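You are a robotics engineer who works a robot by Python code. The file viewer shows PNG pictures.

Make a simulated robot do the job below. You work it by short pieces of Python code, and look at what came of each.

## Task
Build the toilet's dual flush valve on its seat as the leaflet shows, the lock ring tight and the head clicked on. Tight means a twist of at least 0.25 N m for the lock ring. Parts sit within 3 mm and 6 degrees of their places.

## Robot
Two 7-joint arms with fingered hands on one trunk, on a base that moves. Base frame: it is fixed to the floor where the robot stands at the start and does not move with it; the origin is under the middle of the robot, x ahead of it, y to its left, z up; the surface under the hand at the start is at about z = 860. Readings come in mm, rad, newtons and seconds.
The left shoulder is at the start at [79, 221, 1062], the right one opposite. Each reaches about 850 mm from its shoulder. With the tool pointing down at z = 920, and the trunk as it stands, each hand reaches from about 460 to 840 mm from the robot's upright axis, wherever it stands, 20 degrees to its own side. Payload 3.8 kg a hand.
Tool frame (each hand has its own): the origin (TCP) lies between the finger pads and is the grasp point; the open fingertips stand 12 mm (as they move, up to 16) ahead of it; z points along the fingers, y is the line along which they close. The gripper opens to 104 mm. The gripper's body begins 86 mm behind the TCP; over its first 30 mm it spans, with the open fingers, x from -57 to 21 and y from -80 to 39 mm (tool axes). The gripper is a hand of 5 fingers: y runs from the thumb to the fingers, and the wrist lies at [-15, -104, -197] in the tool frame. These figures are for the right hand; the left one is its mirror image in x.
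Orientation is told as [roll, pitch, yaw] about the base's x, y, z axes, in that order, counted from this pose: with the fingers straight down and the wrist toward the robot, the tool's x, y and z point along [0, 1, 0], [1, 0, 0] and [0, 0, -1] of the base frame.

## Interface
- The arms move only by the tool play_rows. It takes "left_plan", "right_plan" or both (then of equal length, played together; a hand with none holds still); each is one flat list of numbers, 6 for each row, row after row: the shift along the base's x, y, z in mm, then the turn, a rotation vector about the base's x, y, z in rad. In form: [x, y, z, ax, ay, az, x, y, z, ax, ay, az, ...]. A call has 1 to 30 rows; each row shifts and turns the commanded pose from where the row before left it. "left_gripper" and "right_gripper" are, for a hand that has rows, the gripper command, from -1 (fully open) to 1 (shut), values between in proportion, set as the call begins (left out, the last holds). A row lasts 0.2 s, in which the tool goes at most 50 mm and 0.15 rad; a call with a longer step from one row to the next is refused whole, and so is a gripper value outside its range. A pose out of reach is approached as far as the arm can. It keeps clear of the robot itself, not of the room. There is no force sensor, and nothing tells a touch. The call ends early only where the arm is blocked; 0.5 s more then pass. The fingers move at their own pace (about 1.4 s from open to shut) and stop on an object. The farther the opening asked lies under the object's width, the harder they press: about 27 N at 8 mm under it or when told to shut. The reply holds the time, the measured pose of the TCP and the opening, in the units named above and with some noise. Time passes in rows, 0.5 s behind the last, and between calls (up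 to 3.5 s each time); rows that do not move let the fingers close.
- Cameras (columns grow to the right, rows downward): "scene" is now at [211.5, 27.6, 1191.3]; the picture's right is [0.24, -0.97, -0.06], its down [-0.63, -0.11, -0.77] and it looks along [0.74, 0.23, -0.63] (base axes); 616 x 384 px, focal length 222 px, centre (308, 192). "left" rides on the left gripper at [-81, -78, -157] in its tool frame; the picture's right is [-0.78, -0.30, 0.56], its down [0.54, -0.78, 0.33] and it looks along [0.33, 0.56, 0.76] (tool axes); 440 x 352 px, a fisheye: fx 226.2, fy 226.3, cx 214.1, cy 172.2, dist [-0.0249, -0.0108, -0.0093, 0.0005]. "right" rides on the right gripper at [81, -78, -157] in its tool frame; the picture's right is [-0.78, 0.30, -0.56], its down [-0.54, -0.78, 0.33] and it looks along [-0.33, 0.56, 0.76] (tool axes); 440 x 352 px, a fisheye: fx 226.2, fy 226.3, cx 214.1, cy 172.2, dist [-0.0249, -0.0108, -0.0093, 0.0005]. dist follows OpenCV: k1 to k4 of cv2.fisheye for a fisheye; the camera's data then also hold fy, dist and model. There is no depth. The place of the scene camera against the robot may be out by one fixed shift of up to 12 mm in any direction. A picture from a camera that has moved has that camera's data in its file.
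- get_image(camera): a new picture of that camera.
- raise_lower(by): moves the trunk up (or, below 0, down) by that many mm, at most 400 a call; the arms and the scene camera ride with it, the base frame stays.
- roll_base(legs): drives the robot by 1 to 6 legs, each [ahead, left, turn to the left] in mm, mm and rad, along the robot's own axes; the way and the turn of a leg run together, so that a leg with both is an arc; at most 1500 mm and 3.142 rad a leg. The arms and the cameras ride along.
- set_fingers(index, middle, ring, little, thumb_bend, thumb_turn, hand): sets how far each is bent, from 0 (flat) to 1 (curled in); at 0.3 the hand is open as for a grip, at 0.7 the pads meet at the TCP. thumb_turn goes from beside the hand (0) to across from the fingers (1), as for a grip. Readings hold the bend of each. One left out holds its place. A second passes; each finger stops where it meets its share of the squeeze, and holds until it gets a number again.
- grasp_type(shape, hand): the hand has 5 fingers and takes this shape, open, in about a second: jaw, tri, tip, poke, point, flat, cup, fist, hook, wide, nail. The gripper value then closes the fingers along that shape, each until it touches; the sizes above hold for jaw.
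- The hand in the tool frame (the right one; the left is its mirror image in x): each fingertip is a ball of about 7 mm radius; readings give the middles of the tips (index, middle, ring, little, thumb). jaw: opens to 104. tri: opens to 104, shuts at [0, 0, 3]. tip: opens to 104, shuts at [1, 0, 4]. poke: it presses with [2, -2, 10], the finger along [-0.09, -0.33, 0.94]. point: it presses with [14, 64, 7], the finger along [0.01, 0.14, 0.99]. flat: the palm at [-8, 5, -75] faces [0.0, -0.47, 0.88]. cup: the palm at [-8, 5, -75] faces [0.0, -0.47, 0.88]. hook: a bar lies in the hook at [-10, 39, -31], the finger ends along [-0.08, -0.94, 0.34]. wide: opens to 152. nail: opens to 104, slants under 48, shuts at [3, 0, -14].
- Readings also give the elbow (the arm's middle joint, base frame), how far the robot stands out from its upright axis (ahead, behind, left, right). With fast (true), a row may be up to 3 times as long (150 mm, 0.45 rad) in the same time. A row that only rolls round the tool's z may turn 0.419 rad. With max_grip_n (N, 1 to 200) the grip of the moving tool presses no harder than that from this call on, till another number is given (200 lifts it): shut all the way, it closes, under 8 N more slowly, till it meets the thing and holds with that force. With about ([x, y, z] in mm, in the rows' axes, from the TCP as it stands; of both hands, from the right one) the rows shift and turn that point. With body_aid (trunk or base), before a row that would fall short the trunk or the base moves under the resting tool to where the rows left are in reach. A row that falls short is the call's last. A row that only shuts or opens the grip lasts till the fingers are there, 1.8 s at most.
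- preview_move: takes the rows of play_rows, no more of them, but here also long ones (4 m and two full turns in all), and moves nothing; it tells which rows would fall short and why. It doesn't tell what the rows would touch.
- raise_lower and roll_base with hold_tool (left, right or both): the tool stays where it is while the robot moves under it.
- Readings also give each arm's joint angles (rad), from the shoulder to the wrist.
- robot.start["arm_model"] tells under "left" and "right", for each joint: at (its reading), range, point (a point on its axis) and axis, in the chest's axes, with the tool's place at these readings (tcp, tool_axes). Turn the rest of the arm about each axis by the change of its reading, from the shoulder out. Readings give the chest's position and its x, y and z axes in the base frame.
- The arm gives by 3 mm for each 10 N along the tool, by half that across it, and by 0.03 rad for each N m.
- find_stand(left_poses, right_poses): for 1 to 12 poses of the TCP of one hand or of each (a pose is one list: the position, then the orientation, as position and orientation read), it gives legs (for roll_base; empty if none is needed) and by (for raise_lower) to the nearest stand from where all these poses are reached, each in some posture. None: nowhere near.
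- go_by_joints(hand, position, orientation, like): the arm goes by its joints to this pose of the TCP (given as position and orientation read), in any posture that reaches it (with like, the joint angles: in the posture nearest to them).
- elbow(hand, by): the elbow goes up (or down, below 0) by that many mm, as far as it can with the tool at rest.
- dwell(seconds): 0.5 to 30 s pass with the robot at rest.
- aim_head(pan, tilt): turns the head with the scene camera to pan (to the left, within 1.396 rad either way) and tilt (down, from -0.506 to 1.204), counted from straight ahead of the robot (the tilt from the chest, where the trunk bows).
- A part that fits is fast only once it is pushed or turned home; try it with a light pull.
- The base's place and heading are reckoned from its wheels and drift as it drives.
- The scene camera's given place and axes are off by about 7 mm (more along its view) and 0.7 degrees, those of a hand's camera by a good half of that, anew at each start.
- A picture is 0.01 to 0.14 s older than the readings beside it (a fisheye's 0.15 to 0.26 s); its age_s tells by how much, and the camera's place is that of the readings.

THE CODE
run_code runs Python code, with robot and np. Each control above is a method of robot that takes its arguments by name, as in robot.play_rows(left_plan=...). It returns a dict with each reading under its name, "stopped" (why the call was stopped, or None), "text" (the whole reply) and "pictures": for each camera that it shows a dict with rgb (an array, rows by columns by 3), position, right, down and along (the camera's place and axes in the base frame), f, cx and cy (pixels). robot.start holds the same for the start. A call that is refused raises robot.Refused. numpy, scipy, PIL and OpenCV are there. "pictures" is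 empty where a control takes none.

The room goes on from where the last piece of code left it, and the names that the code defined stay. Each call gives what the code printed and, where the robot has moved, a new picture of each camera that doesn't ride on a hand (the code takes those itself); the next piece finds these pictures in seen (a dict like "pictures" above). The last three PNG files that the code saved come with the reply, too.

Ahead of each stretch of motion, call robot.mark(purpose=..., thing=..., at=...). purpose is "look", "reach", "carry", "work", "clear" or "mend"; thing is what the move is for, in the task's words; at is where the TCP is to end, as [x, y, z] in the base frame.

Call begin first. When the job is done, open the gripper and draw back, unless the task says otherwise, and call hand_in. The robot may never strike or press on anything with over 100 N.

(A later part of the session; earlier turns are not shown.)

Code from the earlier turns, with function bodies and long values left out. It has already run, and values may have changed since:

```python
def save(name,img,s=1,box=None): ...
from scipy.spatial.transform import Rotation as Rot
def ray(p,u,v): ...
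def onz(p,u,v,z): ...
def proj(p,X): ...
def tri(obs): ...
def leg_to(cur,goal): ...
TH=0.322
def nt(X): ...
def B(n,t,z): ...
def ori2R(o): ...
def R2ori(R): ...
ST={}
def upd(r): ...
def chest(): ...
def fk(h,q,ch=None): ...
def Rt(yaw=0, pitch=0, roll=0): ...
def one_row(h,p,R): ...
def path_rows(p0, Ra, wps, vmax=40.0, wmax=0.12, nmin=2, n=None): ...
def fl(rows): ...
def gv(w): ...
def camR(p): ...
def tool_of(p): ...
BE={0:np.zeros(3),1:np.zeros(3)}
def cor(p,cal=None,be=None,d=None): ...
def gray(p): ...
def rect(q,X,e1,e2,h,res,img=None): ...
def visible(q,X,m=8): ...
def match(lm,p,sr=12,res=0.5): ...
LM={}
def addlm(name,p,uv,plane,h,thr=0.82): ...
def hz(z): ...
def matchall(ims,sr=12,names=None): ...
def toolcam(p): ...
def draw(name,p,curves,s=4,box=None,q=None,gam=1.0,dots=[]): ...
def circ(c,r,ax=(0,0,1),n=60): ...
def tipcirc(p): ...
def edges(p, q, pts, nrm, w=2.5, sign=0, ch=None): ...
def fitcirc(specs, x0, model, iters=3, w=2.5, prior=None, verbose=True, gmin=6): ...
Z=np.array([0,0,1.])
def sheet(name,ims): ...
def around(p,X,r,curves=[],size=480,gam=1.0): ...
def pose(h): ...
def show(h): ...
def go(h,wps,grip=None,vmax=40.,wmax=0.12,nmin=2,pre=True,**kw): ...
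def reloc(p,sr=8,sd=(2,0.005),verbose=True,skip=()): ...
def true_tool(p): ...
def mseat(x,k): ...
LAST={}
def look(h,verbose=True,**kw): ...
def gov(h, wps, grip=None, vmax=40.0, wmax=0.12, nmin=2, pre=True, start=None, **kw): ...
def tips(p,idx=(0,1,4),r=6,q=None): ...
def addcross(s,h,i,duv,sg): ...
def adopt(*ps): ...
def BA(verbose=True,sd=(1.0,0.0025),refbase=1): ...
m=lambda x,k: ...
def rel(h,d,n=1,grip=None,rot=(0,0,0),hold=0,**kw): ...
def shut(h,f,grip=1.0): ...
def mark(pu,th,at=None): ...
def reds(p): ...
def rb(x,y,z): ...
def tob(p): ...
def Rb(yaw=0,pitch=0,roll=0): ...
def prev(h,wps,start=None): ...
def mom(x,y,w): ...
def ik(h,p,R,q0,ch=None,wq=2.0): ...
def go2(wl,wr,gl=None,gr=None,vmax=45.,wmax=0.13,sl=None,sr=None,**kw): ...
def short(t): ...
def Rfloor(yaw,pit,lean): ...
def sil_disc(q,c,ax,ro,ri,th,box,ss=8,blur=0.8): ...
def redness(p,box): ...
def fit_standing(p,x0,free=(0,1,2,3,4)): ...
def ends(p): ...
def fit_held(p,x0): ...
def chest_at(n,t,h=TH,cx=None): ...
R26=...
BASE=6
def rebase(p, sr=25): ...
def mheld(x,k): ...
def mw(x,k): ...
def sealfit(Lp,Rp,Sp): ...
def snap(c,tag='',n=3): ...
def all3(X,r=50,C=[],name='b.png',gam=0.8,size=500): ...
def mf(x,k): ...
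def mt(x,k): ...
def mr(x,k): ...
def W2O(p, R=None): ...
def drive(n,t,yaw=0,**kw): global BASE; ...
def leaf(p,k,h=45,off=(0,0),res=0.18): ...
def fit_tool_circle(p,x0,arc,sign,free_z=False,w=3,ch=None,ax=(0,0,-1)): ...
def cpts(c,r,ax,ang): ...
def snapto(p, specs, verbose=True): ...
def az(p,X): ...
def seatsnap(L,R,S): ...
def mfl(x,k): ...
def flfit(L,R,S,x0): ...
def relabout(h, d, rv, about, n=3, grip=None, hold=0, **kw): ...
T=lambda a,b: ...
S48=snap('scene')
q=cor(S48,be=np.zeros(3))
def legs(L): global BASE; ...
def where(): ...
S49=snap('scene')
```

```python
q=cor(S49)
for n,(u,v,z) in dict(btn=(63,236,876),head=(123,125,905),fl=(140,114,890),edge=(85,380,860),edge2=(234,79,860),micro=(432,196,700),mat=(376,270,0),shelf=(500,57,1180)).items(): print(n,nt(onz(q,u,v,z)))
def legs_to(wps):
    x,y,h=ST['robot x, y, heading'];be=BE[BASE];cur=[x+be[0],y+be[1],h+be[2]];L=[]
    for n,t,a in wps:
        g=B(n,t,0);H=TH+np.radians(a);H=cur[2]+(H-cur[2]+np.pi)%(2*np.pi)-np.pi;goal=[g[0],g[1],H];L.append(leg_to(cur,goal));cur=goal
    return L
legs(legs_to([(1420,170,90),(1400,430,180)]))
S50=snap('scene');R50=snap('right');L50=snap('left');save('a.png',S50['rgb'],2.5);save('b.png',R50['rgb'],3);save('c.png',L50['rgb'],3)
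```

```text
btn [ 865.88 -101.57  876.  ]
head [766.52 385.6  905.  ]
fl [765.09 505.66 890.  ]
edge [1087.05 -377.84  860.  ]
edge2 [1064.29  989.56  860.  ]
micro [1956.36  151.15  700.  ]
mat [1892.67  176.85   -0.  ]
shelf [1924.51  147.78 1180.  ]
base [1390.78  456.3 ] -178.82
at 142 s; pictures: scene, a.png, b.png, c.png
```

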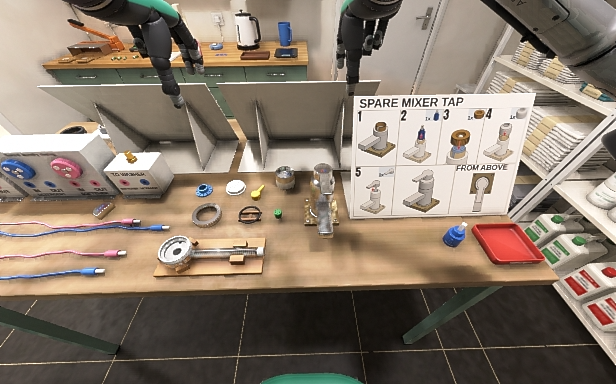

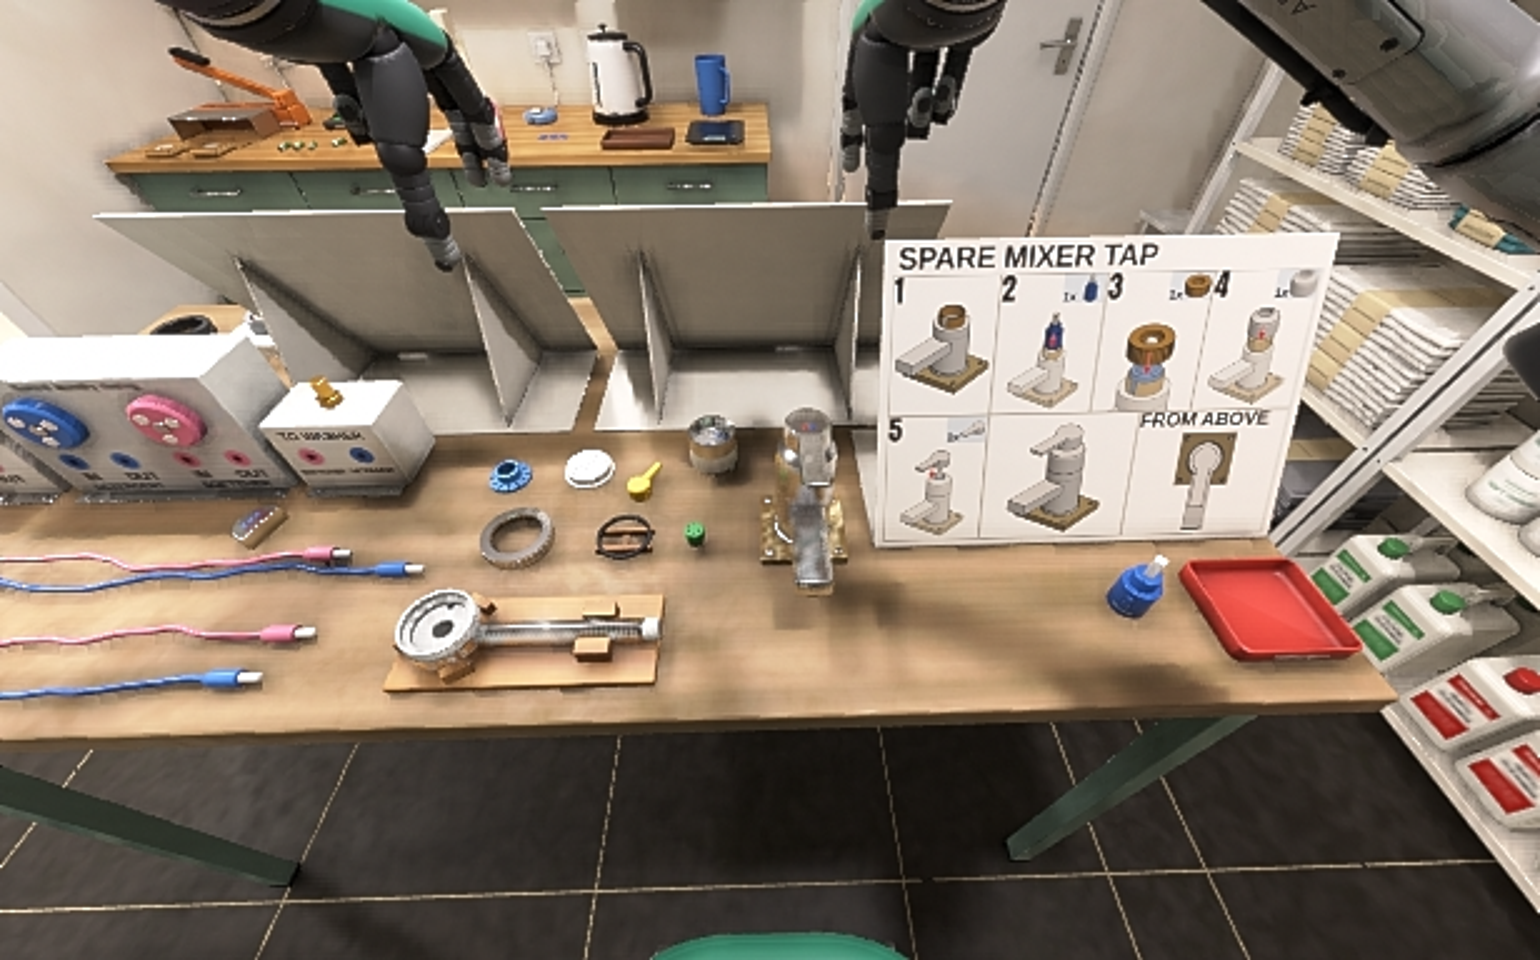

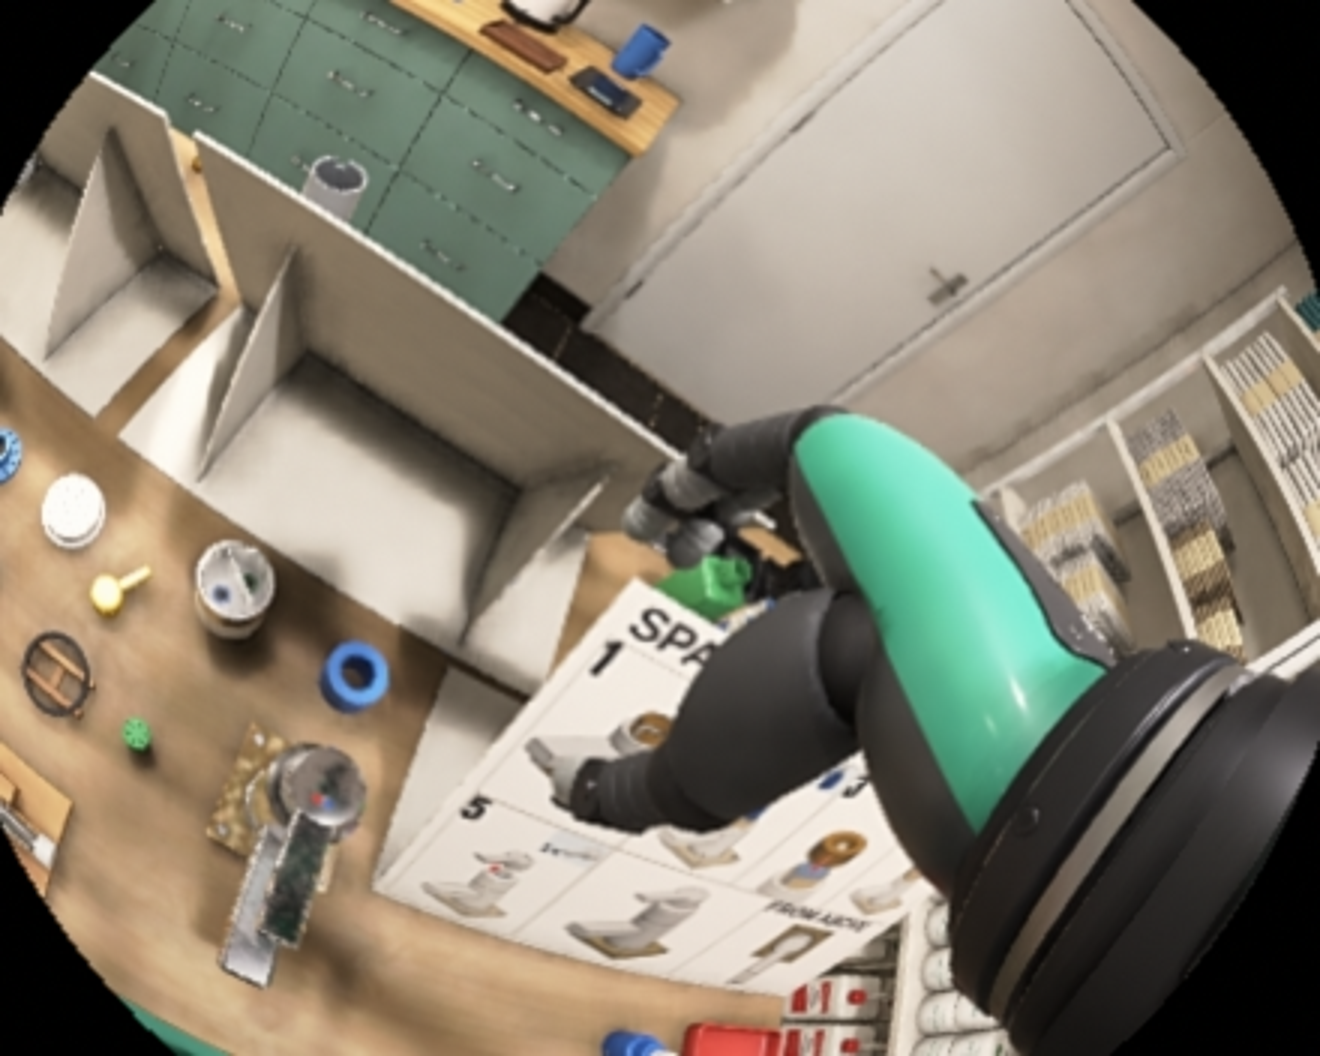

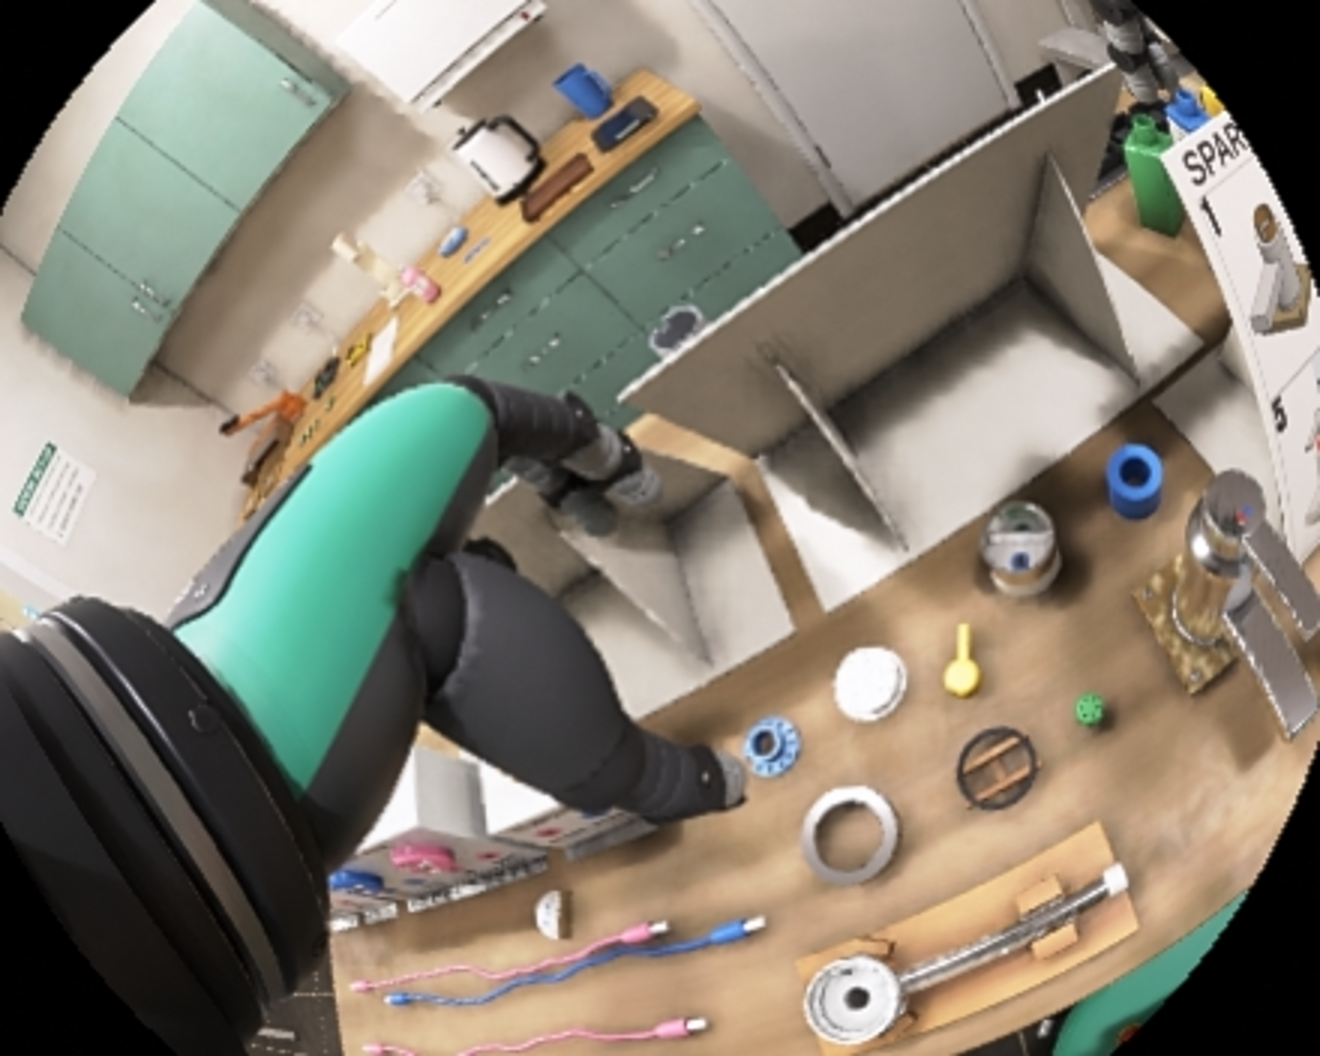

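```python
def T3(*ob):
    X,e=tri([(cor(p),u,v) for p,u,v in ob]);print(nt(X),[x.tolist() for x in e]);return X
G=T3((S50,277.3,213),(R50,45,244),(L50,362.5,236))
Y=T3((S50,255.5,194),(R50,35,197.5),(L50,320,225.5))
Wc=T3((S50,235.5,186),(R50,24,169),(L50,289.5,227))
print('float');Fl=T3((R50,118.7,223.5),(L50,377.5,155))
print('faucet top');T3((R50,106.5,263),(L50,410.5,167),(S50,323,169))
print('lever tip');T3((R50,93,313),(L50,436,208),(S50,327,192))
print('leaflet3 TL');T3((R50,212.5,192.5),(L50,387,51.5),(S50,354,96))
print('leaflet3 BL');T3((R50,124.5,296),(S50,350,218))
print('shower top');T3((R50,65,44),(L50,206,133),(S50,217,83))
print('blue hole');Hb=T3((R50,73.5,197.5),(L50,339.5,186.5))
for k,(p,uv,X,h) in dict(fgreen=(R50,(45,244),G,12),fyellow=(L50,(320,222),Y,22),fwhite=(L50,(289.5,227),Wc,28),foring=(L50,(332,255.5),Y,30),fblue=(L50,(257,249),Y,24),fring=(L50,(283,277),Y,36),fshower=(L50,(284,332),Y+[0,0,20],30)).items(): addlm(k,p,uv,hz(X[2]),h,0.75)
far=[k for k in LM if k[0]=='f' and k not in('FL','FR')]
matchall([S50,R50,L50],10,far)
for k in far: print(k,sorted(LM[k]['obs']))
def m2(x,k):
    z,r={'o':(x[2],x[3]),'i':(x[2],x[4]),'b':(x[5],x[3])}[k];return B(x[0],x[1],z),r,Z
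sheet('a.png',[around(p,Fl,35,[],500) for p in(R50,L50,R26)]);sheet('b.png',[around(p,Hb+[0,0,0],48,[],500) for p in(R50,L50,S50)])
```

```text
[879.21 369.69 861.95] [[-1.2, -0.3], [1.7, 1.3], [-0.4, 0.4]]
[808.11 296.79 862.19] [[-1.5, -0.2], [1.4, 1.0], [0.1, 0.1]]
[773.87 230.51 861.82] [[-1.0, -0.2], [0.8, 1.1], [-0.2, -0.2]]
float
[765.28 482.31 916.15] [[0.0, -0.2], [0.1, 0.1]]
faucet top
[ 865.99  487.39 1006.01] [[3.7, 0.4], [0.5, 1.7], [-2.1, -0.1]]
lever tip
[ 948.07  491.52 1011.73] [[1.7, -0.7], [1.7, -1.0], [-2.6, 0.9]]
leaflet3 TL
[ 733.03  563.77 1116.51] [[1.6, 1.5], [-0.7, 0.0], [-0.8, 0.2]]
leaflet3 BL
[888.89 568.09 850.66] [[1.3, 0.5], [-1.1, 0.2]]
shower top
[ 657.13  217.48 1121.8 ] [[0.5, 1.1], [0.5, -0.5], [-1.5, -0.6]]
blue hole
[765.96 374.17 897.55] [[-0.1, 0.3], [-0.2, -0.2]]
fgreen [106, 107, 108]
fyellow [106, 107, 108]
fwhite [106, 107, 108]
foring [106, 107, 108]
fblue [108]
fring [108]
fshower [108]
at 142 s; pictures: a.png, b.png
```

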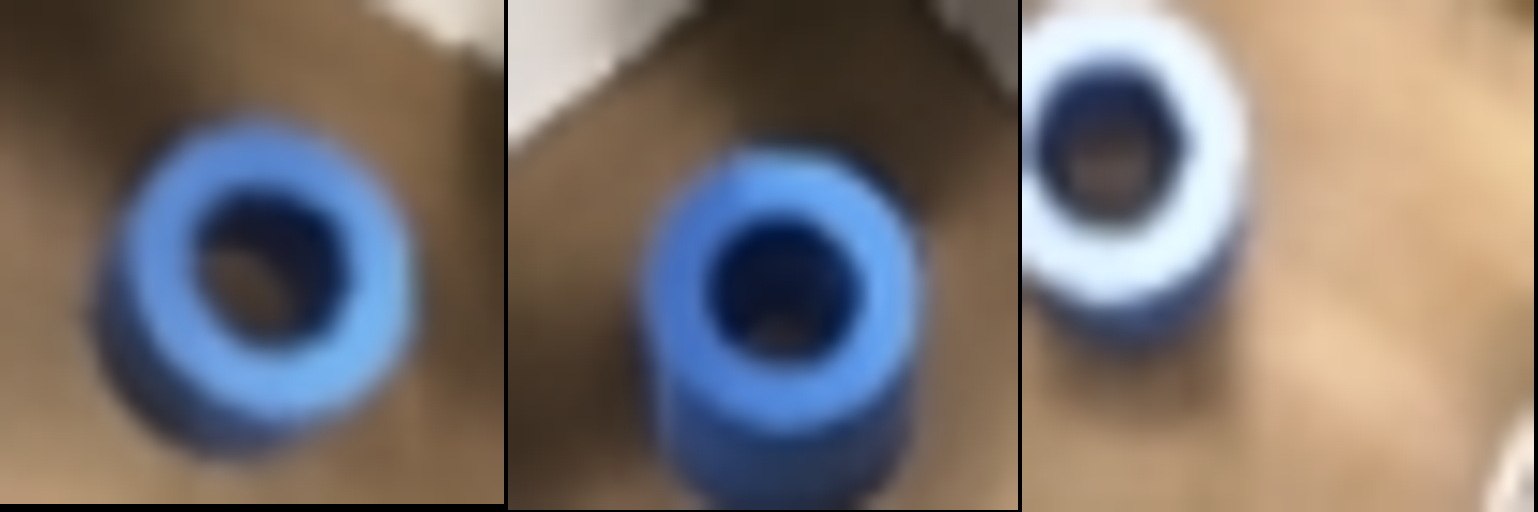

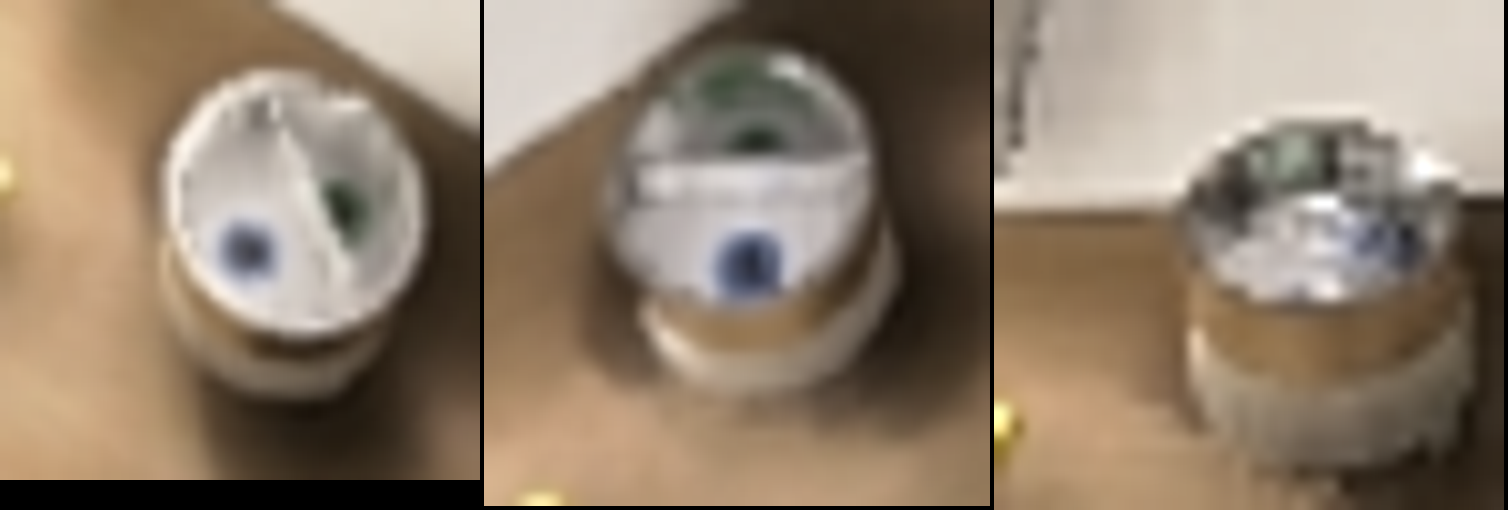

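```python
old=(S50,R50,L50)
upd(robot.dwell(seconds=0.5))
S51=snap('scene');R51=snap('right');L51=snap('left')
for a,b in zip(old,(S51,R51,L51)): print(a['cam'],nt(b['position']-a['position']),Rot.from_matrix(camR(b)@camR(a).T).as_rotvec()*1e3,np.abs(a['f32']-b['f32']).mean())
for k in far: LM.pop(k)
for k,(p,uv,z,h) in dict(fgreen=(R51,(45,244),875,12),fyellow=(L51,(320,222),875,22),fwhite=(L51,(289.5,227),870,28),foring=(L51,(332,255.5),870,30),fblue=(L51,(257,249),868,24),fring=(L51,(283,277),872,36),fshower=(L51,(284,332),895,25)).items(): addlm(k,p,uv,hz(z),h,0.7)
matchall([S51,R51,L51],16,far)
for k in far: print(k,sorted(LM[k]['obs']))
BA()
for k in far: print(k,nt(LM[k]['X']))
for p in(S51,R51,L51): print(p['d']*[1,1,1,1e3,1e3,1e3])
```

```text
scene [ 0.19 -0.06  0.  ] [ 0.14  0.17 -0.65] 2.8787184
right [0.19 0.25 0.  ] [-0.19  0.15 -0.51] 7.3017087
left [0.03 0.09 0.  ] [-0.14  0.06 -0.59] 3.819366
fgreen [109, 110, 111]
fyellow [109, 110, 111]
fwhite [109, 110, 111]
foring [109, 110, 111]
fblue [111]
fring [111]
fshower [109, 111]
scene [  1.37   2.51   9.2  -14.03   3.37  14.13  -2.09  -6.06  -3.1 ] +- [0.58 3.1  1.8  1.07 1.49 1.25 1.28 1.13 3.46]
left [ -2.45   1.56  -1.15 -11.74  -0.36  -1.26] +- [0.53 0.5  0.74 1.56 1.39 1.64]
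right [ 3.24 -2.61 -3.46 -3.37  0.57 -0.27] +- [0.46 0.46 0.66 1.5  1.39 1.51]
{0: array([ 1.22, -0.74,  2.46]), 6: array([ 5.02, -0.88, 11.83]), 7: array([ 1.58,  1.6 , 10.11]), 10: array([5.47, 6.29, 3.06])} h4 [ 444.5  -110.96  864.1 ] plate [ 441.06 -287.47  880.06]
fgreen [891.15 366.   868.32]
fyellow [812.77 296.02 865.18]
fwhite [784.87 226.85 861.68]
foring [892.53 289.76 858.48]
fblue [790.26 139.8  868.  ]
fring [880.57 181.   872.  ]
fshower [1012.43  147.19  880.19]
[ 0.2  -0.52  0.22 -1.8  -0.32  1.08]
[-0.49  1.56  0.15  3.92  1.84 -0.51]
[-0.07 -0.12 -0.77  0.27 -0.08  0.73]
at 143 s; pictures: scene
```

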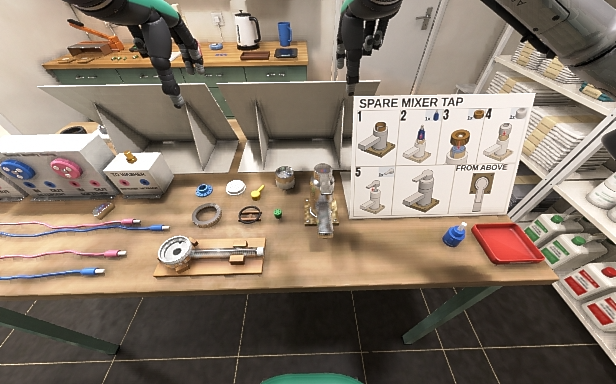

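```python
BLU=(-1,0,1)
X=onz(cor(L51),377.5,155,905);print(nt(X),nt(onz(cor(R51),118.7,223.5,905)))
xfl=fitcirc([(p,'i',dict(sign=1,w=2.5,ch=(0,0.5,0.5))) for p in(R51,L51)]+[(R51,'o',dict(sign=-1,ch=BLU,arc=(40,280))),(L51,'o',dict(sign=-1,ch=BLU,arc=(40,230))),(L51,'b',dict(sign=-1,ch=BLU,arc=(-100,-20)))],np.r_[nt(X)[:2],905,23,13,860],m2)
FLOAT=B(*xfl[:3])
sheet('a.png',[around(p,FLOAT-[0,0,12],42,[circ(*m2(xfl,k),40) for k in 'oib'],500) for p in(R51,L51)])
Xb=T3((R51,73.5,197.5),(L51,339.5,186.5),)
c=onz(cor(R51),78.5,193.5,915);print(nt(c))
xhd=fitcirc([(R51,'o',dict(sign=-1,arc=(60,260))),(L51,'o',dict(sign=-1,arc=(60,240))),(S51,'o',dict(arc=(-60,60),w=1.5))],np.r_[nt(c)[:2],912,28,25,860],m2,prior=lambda x:[x[4]-25,x[5]-860])
HEAD=B(*xhd[:3])
sheet('b.png',[around(p,HEAD-[0,0,15],48,[circ(*m2(xhd,k),40) for k in 'ob'],500) for p in(R51,L51,S51)])
print('faucet top');T3((R51,106.5,263),(L51,410.5,167),(S51,323,169))
print('leaflet3 TL');T3((R51,212.5,192.5),(L51,387,51.5),(S51,354,96))
print('leaflet3 BL',nt(onz(cor(S51),350,218,860)),'faucet base',nt(onz(cor(R51),83.5,241.5,868)))
print('shower top');T3((R51,65,44),(L51,206,133),(S51,217,83));where()
```

```text
[771.46 481.81 905.  ] [772.86 483.78 905.  ]
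 fit [766.   486.04 885.83  23.42  13.01 854.56] [(110, 'i', 72, 0.12), (111, 'i', 72, 0.13), (110, 'o', 48, 0.06), (111, 'o', 38, 0.13), (111, 'b', 16, 0.01)]
[770.03 371.84 880.77] [[-0.0, 0.0], [-0.0, -0.0]]
[769.35 380.88 915.  ]
 fit [761.99 377.83 900.75  27.77  25.   860.  ] [(110, 'o', 40, 0.25), (111, 'o', 33, 0.39), (109, 'o', 21, 0.26)]
faucet top
[ 877.64  483.35 1005.86] [[2.0, -0.6], [0.8, 1.3], [-1.1, -0.0]]
leaflet3 TL
[ 745.92  560.12 1117.1 ] [[-0.1, 0.7], [-0.5, -0.5], [-0.1, 0.1]]
leaflet3 BL [907.53 562.43 860.  ] faucet base [837.66 436.16 868.  ]
shower top
[ 664.59  213.34 1119.91] [[-0.1, 0.2], [0.3, -0.8], [-0.6, 0.1]]
base [1402.42  447.99] -179.22
at 143 s; pictures: a.png, b.png
```

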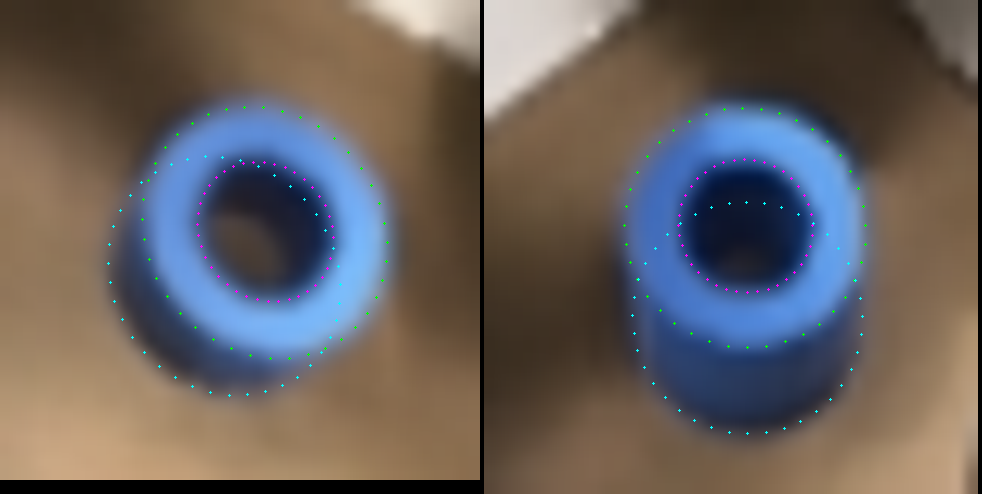

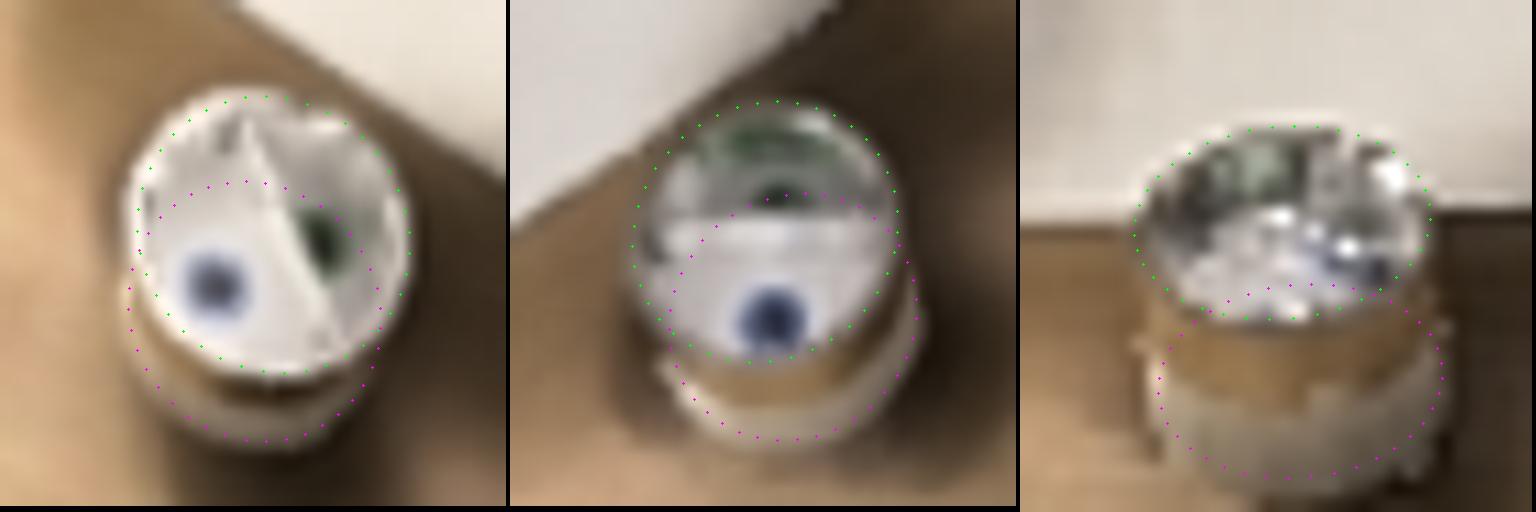

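```python
SPH=np.array([[-17,10,-80,33],[-35,5,-80,25],[-15,-25,-105,38],[-15,-60,-138,40],[-15,-82,-168,42],[-15,-104,-197,44],[-15,-137,-241,60],[5,-45,-70,24],[2,-48,-35,13],[0,-42,0,9],[88,-89,-172,34],[50,-95,-185,16],[8,50,-35,13],[-10,50,-35,13],[-28,42,-45,13],[-44,35,-55,13],[8,42,0,8],[-28,42,0,8]],float)
def hs(h,p,R):
    S=SPH.copy()
    if h=='left': S[:,0]*=-1
    return p+S[:,:3]@R.T,S[:,3]
def dseg(C,a,b):
    t=np.clip((C-a)@(b-a)/((b-a)@(b-a)),0,1);return np.linalg.norm(C-a-t[:,None]*(b-a),axis=1)
def dplate(C,o,u,v):
    a=np.clip((C-o)@u/(u@u),0,1);b=np.clip((C-o)@v/(v@v),0,1);return np.linalg.norm(C-o-a[:,None]*u-b[:,None]*v,axis=1)
def clear_far(h,p,R):
    C,r=hs(h,p,R)
    d=dict(tap=dseg(C,B(879,483,855),B(879,483,982))-29,lever=dseg(C,B(879,483,1000),B(960,487,1012))-15,l3=dplate(C,B(907,561,855),B(746-907,0,1117-855),B(0,430,0)),sh=dplate(C,B(530,213,855),B(135,0,268),B(0,450,0)))
    k=min(d,key=lambda k:(d[k]-r).min());return round((d[k]-r).min()),k,int((d[k]-r).argmin())
for h,Xc in(('right',FLOAT-[0,0,9]),('left',FLOAT-[0,0,9]),('left',HEAD-[0,0,9]),('right',HEAD-[0,0,9])):
    print(h,nt(Xc))
    for pit in(0,12,20):
        print('  pitch',pit,[(yaw,)+clear_far(h,Xc,Rt(180+yaw,pit)) for yaw in(-90,-60,-45,-30,-15,0,20)])
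print('green',nt(onz(cor(R51),83.3,194,881)),nt(onz(cor(L51),339.5,174,881)))
```

```text
right [766.   486.04 876.83]
  pitch 0 [(-90, 11, 'sh', 10), (-60, 19, 'tap', 3), (-45, 5, 'tap', 3), (-30, -5, 'tap', 3), (-15, -8, 'tap', 3), (0, -4, 'tap', 3), (20, 1, 'l3', 3)]
  pitch 12 [(-90, 4, 'sh', 10), (-60, 27, 'tap', 3), (-45, 23, 'tap', 3), (-30, 21, 'tap', 3), (-15, 22, 'tap', 3), (0, 20, 'l3', 3), (20, 7, 'l3', 4)]
  pitch 20 [(-90, 2, 'sh', 10), (-60, 24, 'sh', 10), (-45, 33, 'l3', 3), (-30, 29, 'l3', 3), (-15, 24, 'l3', 4), (0, 18, 'l3', 4), (20, 12, 'l3', 4)]
left [766.   486.04 876.83]
  pitch 0 [(-90, 26, 'sh', 6), (-60, 7, 'lever', 10), (-45, -2, 'lever', 10), (-30, 9, 'lever', 10), (-15, 4, 'tap', 3), (0, -6, 'tap', 3), (20, -7, 'tap', 3)]
  pitch 12 [(-90, 28, 'sh', 6), (-60, 16, 'lever', 10), (-45, 22, 'lever', 10), (-30, 32, 'tap', 7), (-15, 17, 'l3', 10), (0, -1, 'l3', 10), (20, -30, 'l3', 10)]
  pitch 20 [(-90, 27, 'lever', 10), (-60, 28, 'lever', 10), (-45, 33, 'l3', 10), (-30, 15, 'l3', 10), (-15, -2, 'l3', 10), (0, -21, 'l3', 10), (20, -20, 'l3', 10)]
left [761.99 377.83 891.75]
  pitch 0 [(-90, 23, 'sh', 6), (-60, 93, 'sh', 6), (-45, 71, 'tap', 10), (-30, 47, 'tap', 10), (-15, 28, 'lever', 10), (0, 23, 'lever', 10), (20, 41, 'tap', 10)]
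  pitch 12 [(-90, 28, 'sh', 6), (-60, 70, 'sh', 6), (-45, 63, 'tap', 10), (-30, 51, 'lever', 10), (-15, 47, 'lever', 10), (0, 55, 'lever', 10), (20, 49, 'l3', 10)]
  pitch 20 [(-90, 32, 'sh', 6), (-60, 55, 'sh', 6), (-45, 61, 'lever', 10), (-30, 58, 'lever', 10), (-15, 64, 'tap', 10), (0, 63, 'l3', 10), (20, 58, 'l3', 10)]
right [761.99 377.83 891.75]
  pitch 0 [(-90, 1, 'sh', 10), (-60, 51, 'sh', 10), (-45, 69, 'tap', 1), (-30, 70, 'tap', 2), (-15, 60, 'tap', 3), (0, 48, 'tap', 3), (20, 39, 'tap', 3)]
  pitch 12 [(-90, -6, 'sh', 10), (-60, 27, 'sh', 10), (-45, 49, 'sh', 10), (-30, 73, 'sh', 10), (-15, 73, 'tap', 3), (0, 69, 'tap', 3), (20, 67, 'tap', 3)]
  pitch 20 [(-90, -8, 'sh', 10), (-60, 13, 'sh', 10), (-45, 30, 'sh', 10), (-30, 50, 'sh', 10), (-15, 72, 'sh', 10), (0, 83, 'sh', 4), (20, 77, 'sh', 5)]
green [749.87 386.3  881.  ] [743.91 387.18 881.  ]
at 143 s; pictures: none, as the robot has not moved
```

```python
mark('reach','the head',HEAD-[0,0,9])
legs(legs_to([(1370,385,180)]))
upd(robot.grasp_type(shape='jaw',hand='left'));upd(robot.grasp_type(shape='jaw',hand='right'))
S52=snap('scene');rebase(S52);reloc(S52);where()
Rh=Rt(162,0);Rf=Rt(168,12)
go2([W2O(B(790,300,1080),Rt(168,-4)),W2O(HEAD+B(0,0,50),Rh)],[W2O(B(800,505,1190),Rt(175,0))],gl=gv(84),gr=gv(72),vmax=35)
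L52=look('left');R52=look('right')
save('a.png',L52['rgb'],3)
```

```text
base [1372.66  382.42] -179.79
base 11 [4.98 4.92] 10.709116165012773 4 0.17974561594928673
reloc 112 scene 3 / 4 med 0.28 d ntz [ 0.74 -0.24  0.43] mrad [-3.04 -0.5  -3.59]
base [1370.45  383.45] -179.35
left ntz [757.31 376.65 948.85] rpy [  0.03   0.29 161.27] open 85.5 q [1.477, 0.414, -1.564, 1.398, 0.983, -1.005, 0.813] elb [1054.64   72.79 1179.8 ] t 149.1
right ntz [ 795.7   508.   1189.77] rpy [  -0.06   -0.07 -185.47] open 72.1 q [1.595, 0.583, -1.038, 1.634, -2.162, 1.738, -2.213] elb [1072.83  742.87 1227.8 ] t 149.1
reloc: too few 0
  true left [762.34 375.05 948.85] rpy [   0.03    0.29 -198.12]
reloc: too few 1
  true right [ 799.32  506.8  1189.77] rpy [  -0.06   -0.07 -184.86]
at 149 s; pictures: scene, a.png
```

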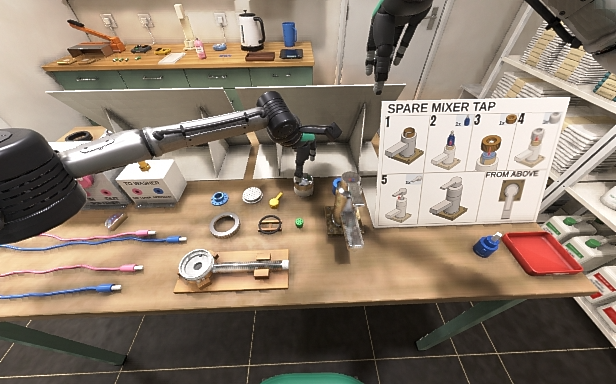

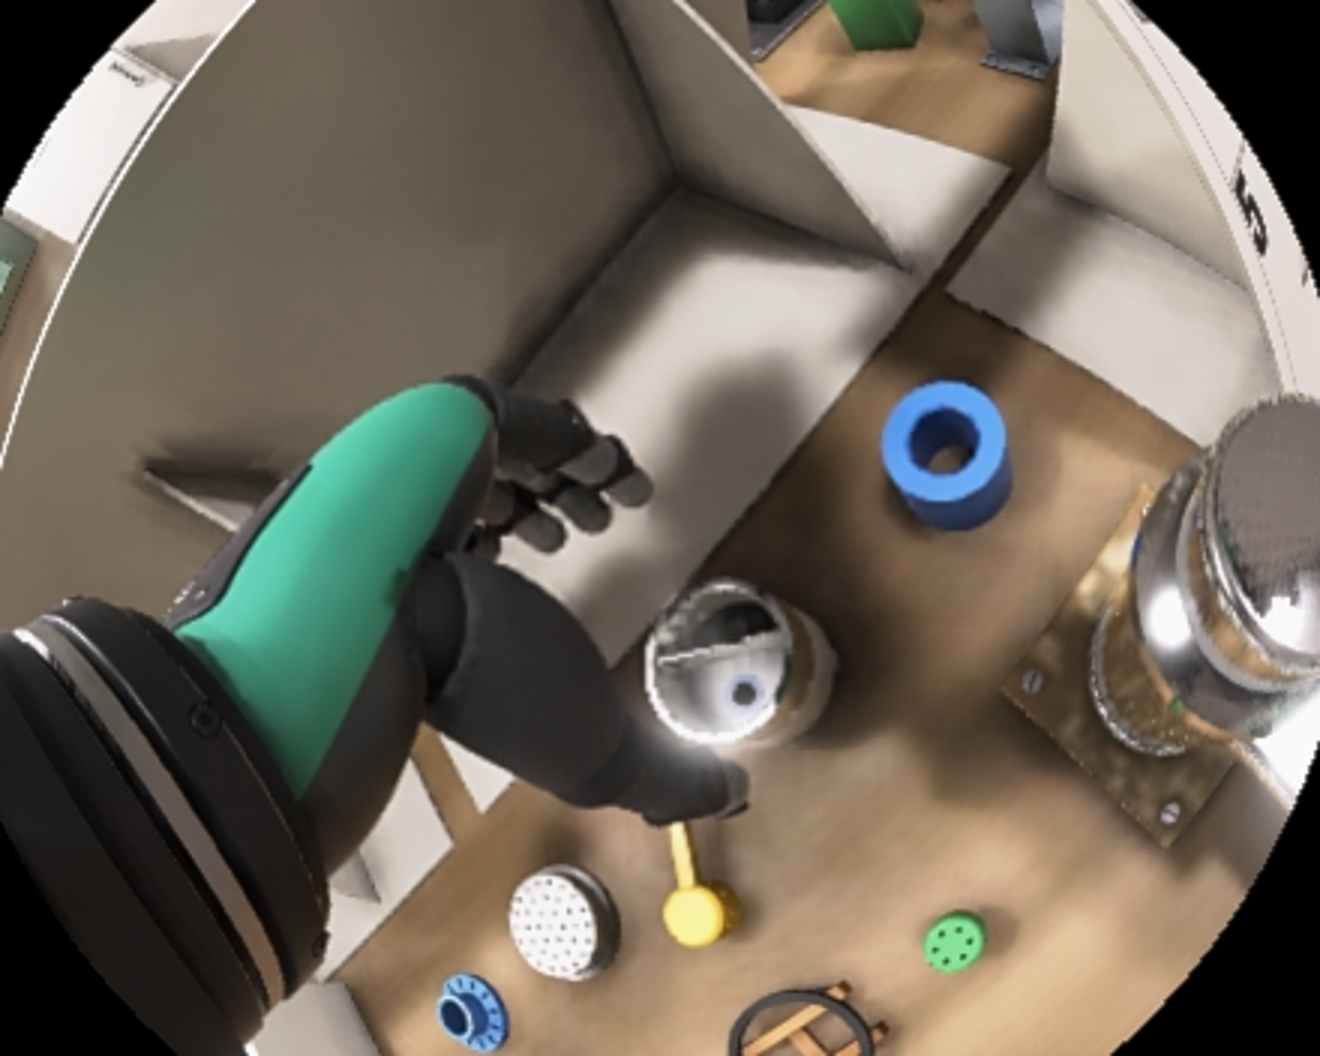

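```python
S53=snap('scene');reloc(S53)
for k in far: LM[k]['gone']=True
print(nt(cor(L52)['position']))
X=onz(cor(L52),239,220,903);print(nt(X))
Xf=onz(cor(L52),314.5,146.5,890);print(nt(Xf))
xfl=fitcirc([(L52,'i',dict(sign=1,w=3,ch=(0,0.5,0.5))),(L52,'o',dict(sign=-1,ch=BLU,arc=(30,250),w=3)),(L52,'b',dict(sign=-1,ch=BLU,arc=(-70,10),w=3))],np.r_[nt(Xf),23,13,859],m2,prior=lambda x:[(x[5]-860)*5])
xhd=fitcirc([(L52,'o',dict(sign=-1,arc=(150,350),w=3))],np.r_[nt(X),28,25,860],m2,prior=lambda x:[x[4]-25,x[5]-860,(x[2]-905)*3])
sheet('a.png',[around(L52,B(*xhd[:3])-[0,0,15],48,[circ(*m2(xhd,k),40) for k in 'ob'],600,0.8),around(S53,B(*xhd[:3])-[0,0,15],48,[circ(*m2(xhd,k),40) for k in 'ob'],600,0.8)])
save('b.png',R52['rgb'],3)
```

```text
reloc 115 scene 3 / 4 med 0.38 d ntz [ 0.49 -0.36  0.34] mrad [-1.41 -0.02 -1.98]
[ 861.63  425.67 1108.23]
[761.77 369.83 903.  ]
[765.08 479.71 890.  ]
 fit [764.96 479.22 890.76  23.39  12.98 860.  ] [(113, 'i', 72, 0.13), (113, 'o', 44, 0.25), (113, 'b', 16, 0.12)]
 fit [761.98 368.22 905.    27.57  25.   860.  ] [(113, 'o', 37, 0.25)]
at 149 s; pictures: a.png, b.png
```

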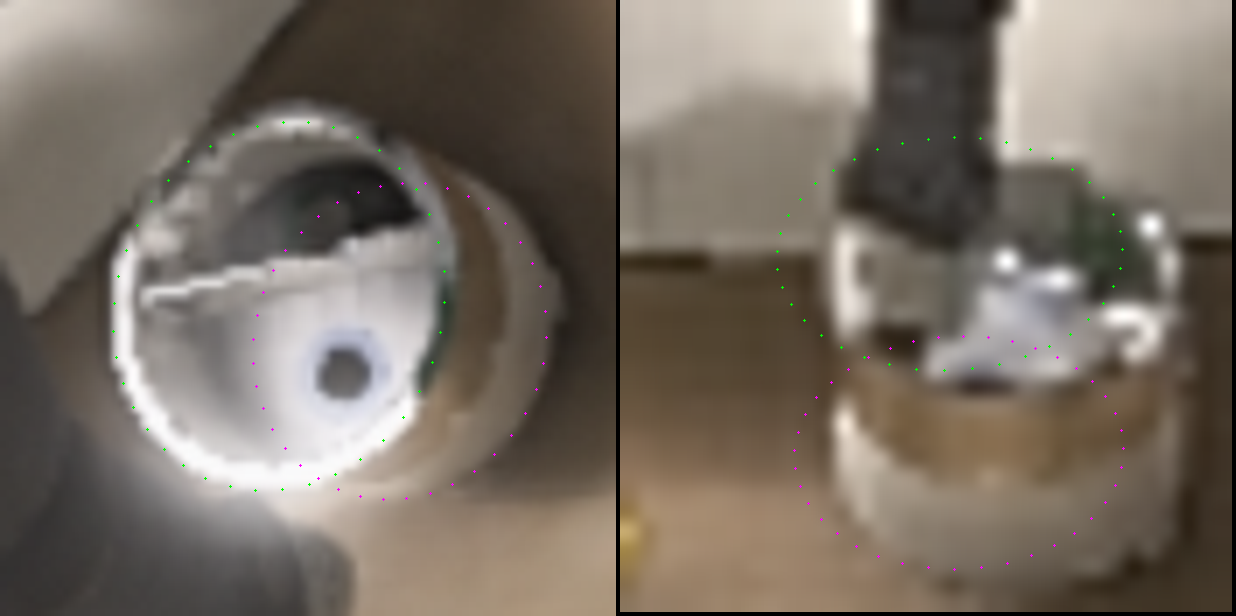

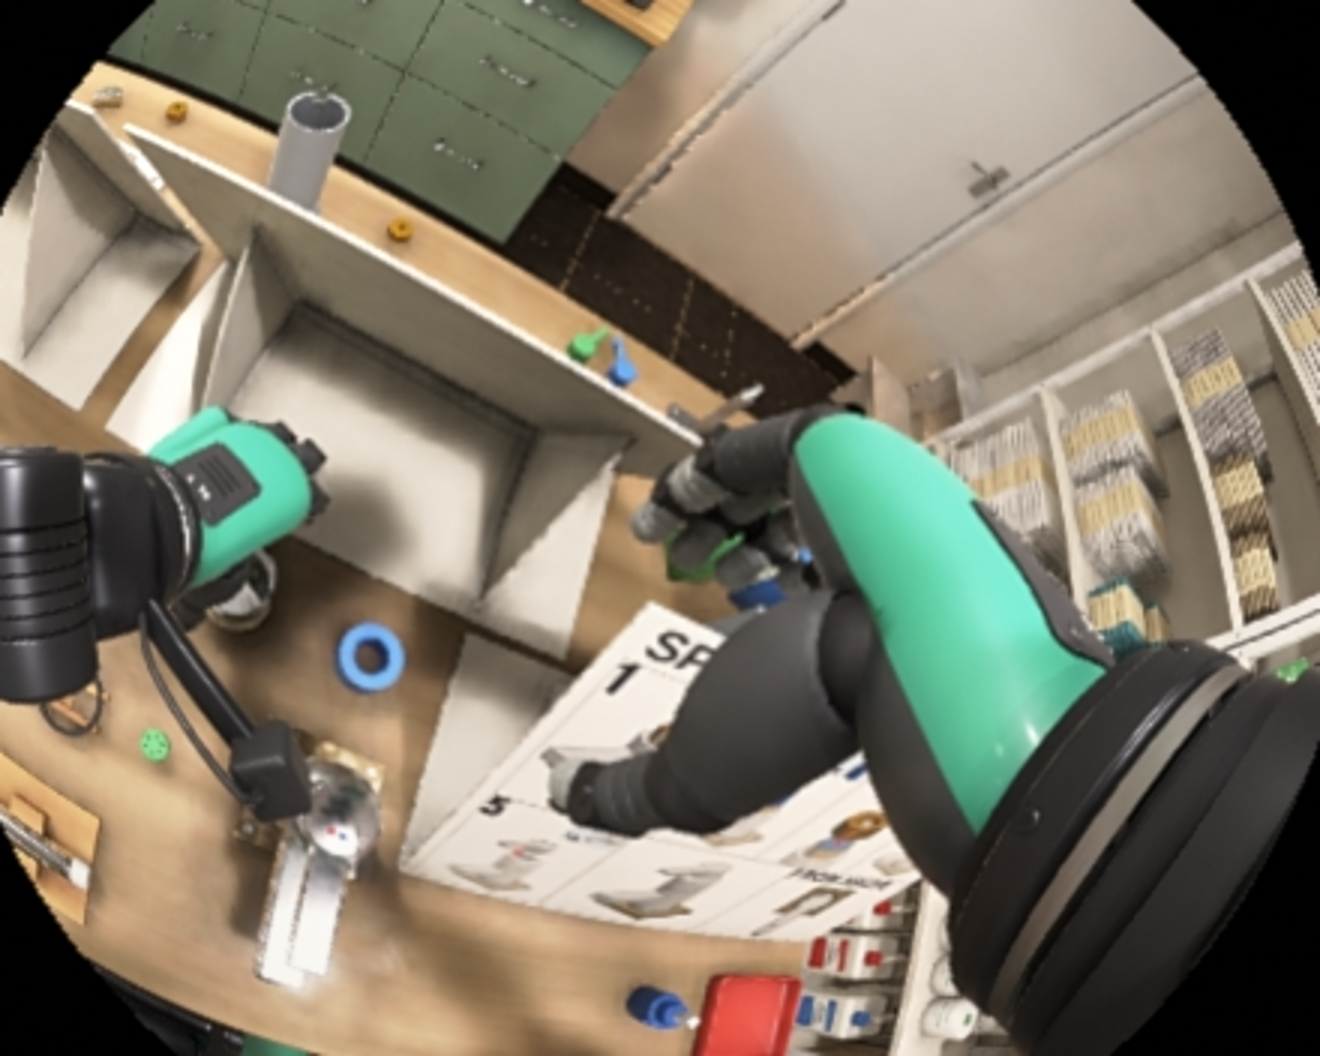

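```python
q,C=tipcirc(L52);a=draw(None,L52,C,5,(150,130,290,290),q,0.6)
pl,Rl=true_tool(L52)
b=around(S53,pl+B(10,0,-15),75,tips(L52,(0,1,2,4),q=cor(S53))+[circ(B(*xhd[:3]),27.6)],750,0.6)
sheet('a.png',[a,b])
print(nt(pl),nt(ST['left_position']),nt(fk('left',ST['left_joint angles'])[0]),nt(tool_of(L52)[0]))
print('float',nt(onz(cor(R52),123,218.5,890.7)),'green',nt(onz(cor(R52),51,248,875)),nt(onz(cor(L52),317.5,313,875)),nt(onz(cor(S53),299.3,222,875)))
print('yellow',nt(onz(cor(L52),230.5,304,872)),nt(onz(cor(S53),274,202,872)),'white',nt(onz(cor(L52),184,307,872)),nt(onz(cor(S53),252.3,193.5,872)))
```

```text
[762.34 375.05 948.85] [758.22 375.87 949.8 ] [758.75 376.53 951.55] [757.31 376.65 948.85]
float [766.01 478.75 890.7 ] green [890.71 361.48 875.  ] [889.73 360.57 875.  ] [897.55 368.68 875.  ]
yellow [818.11 287.07 872.  ] [826.11 296.57 872.  ] white [783.04 223.05 872.  ] [792.58 230.47 872.  ]
at 149 s; pictures: a.png
```

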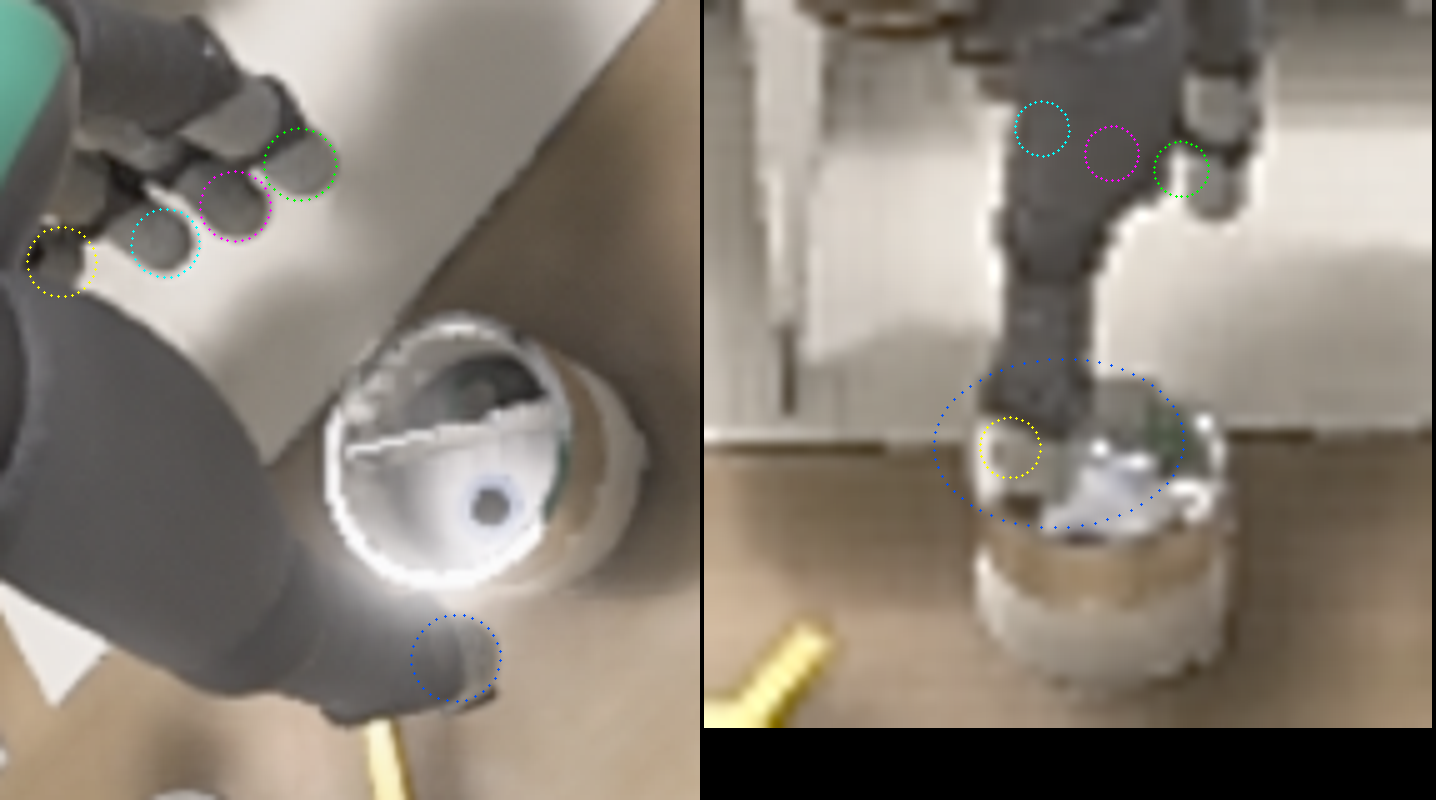

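```python
HEAD=B(761.2,368.8,905);FLOAT=B(765.2,479,890.8)
LAST['left']=L52
L54=gov('left',[(HEAD-Rh@np.array([5.5,0,0])+[0,0,22],Rh),(HEAD-Rh@np.array([5.5,0,0])+[0,0,-7],Rh)],grip=gv(78),vmax=18)
pl,Rl=true_tool(L54);print(Rl.T@(HEAD-pl))
q,C=tipcirc(L54);c0=Rl.T@(HEAD-pl)
draw('a.png',L54,C+[circ(c0,28.5),circ(c0+[0,0,36],28.5)],7,(160,135,300,290),q,0.6);
```

```text
left ntz [757.24 375.95 900.22] rpy [  0.16  -0.21 161.22] open 77.0 q [1.401, 0.394, -1.607, 1.346, 0.906, -0.915, 0.845] elb [1055.62   76.04 1158.1 ] t 150.6
reloc: too few 0
  true left [762.28 374.35 900.22] rpy [   0.16   -0.21 -198.16]
  err ntz [-0.62  0.32  2.22] deg [-0.09  0.25 -0.16]
[ 5.62 -0.69 -4.77]
at 151 s; pictures: scene, a.png
```

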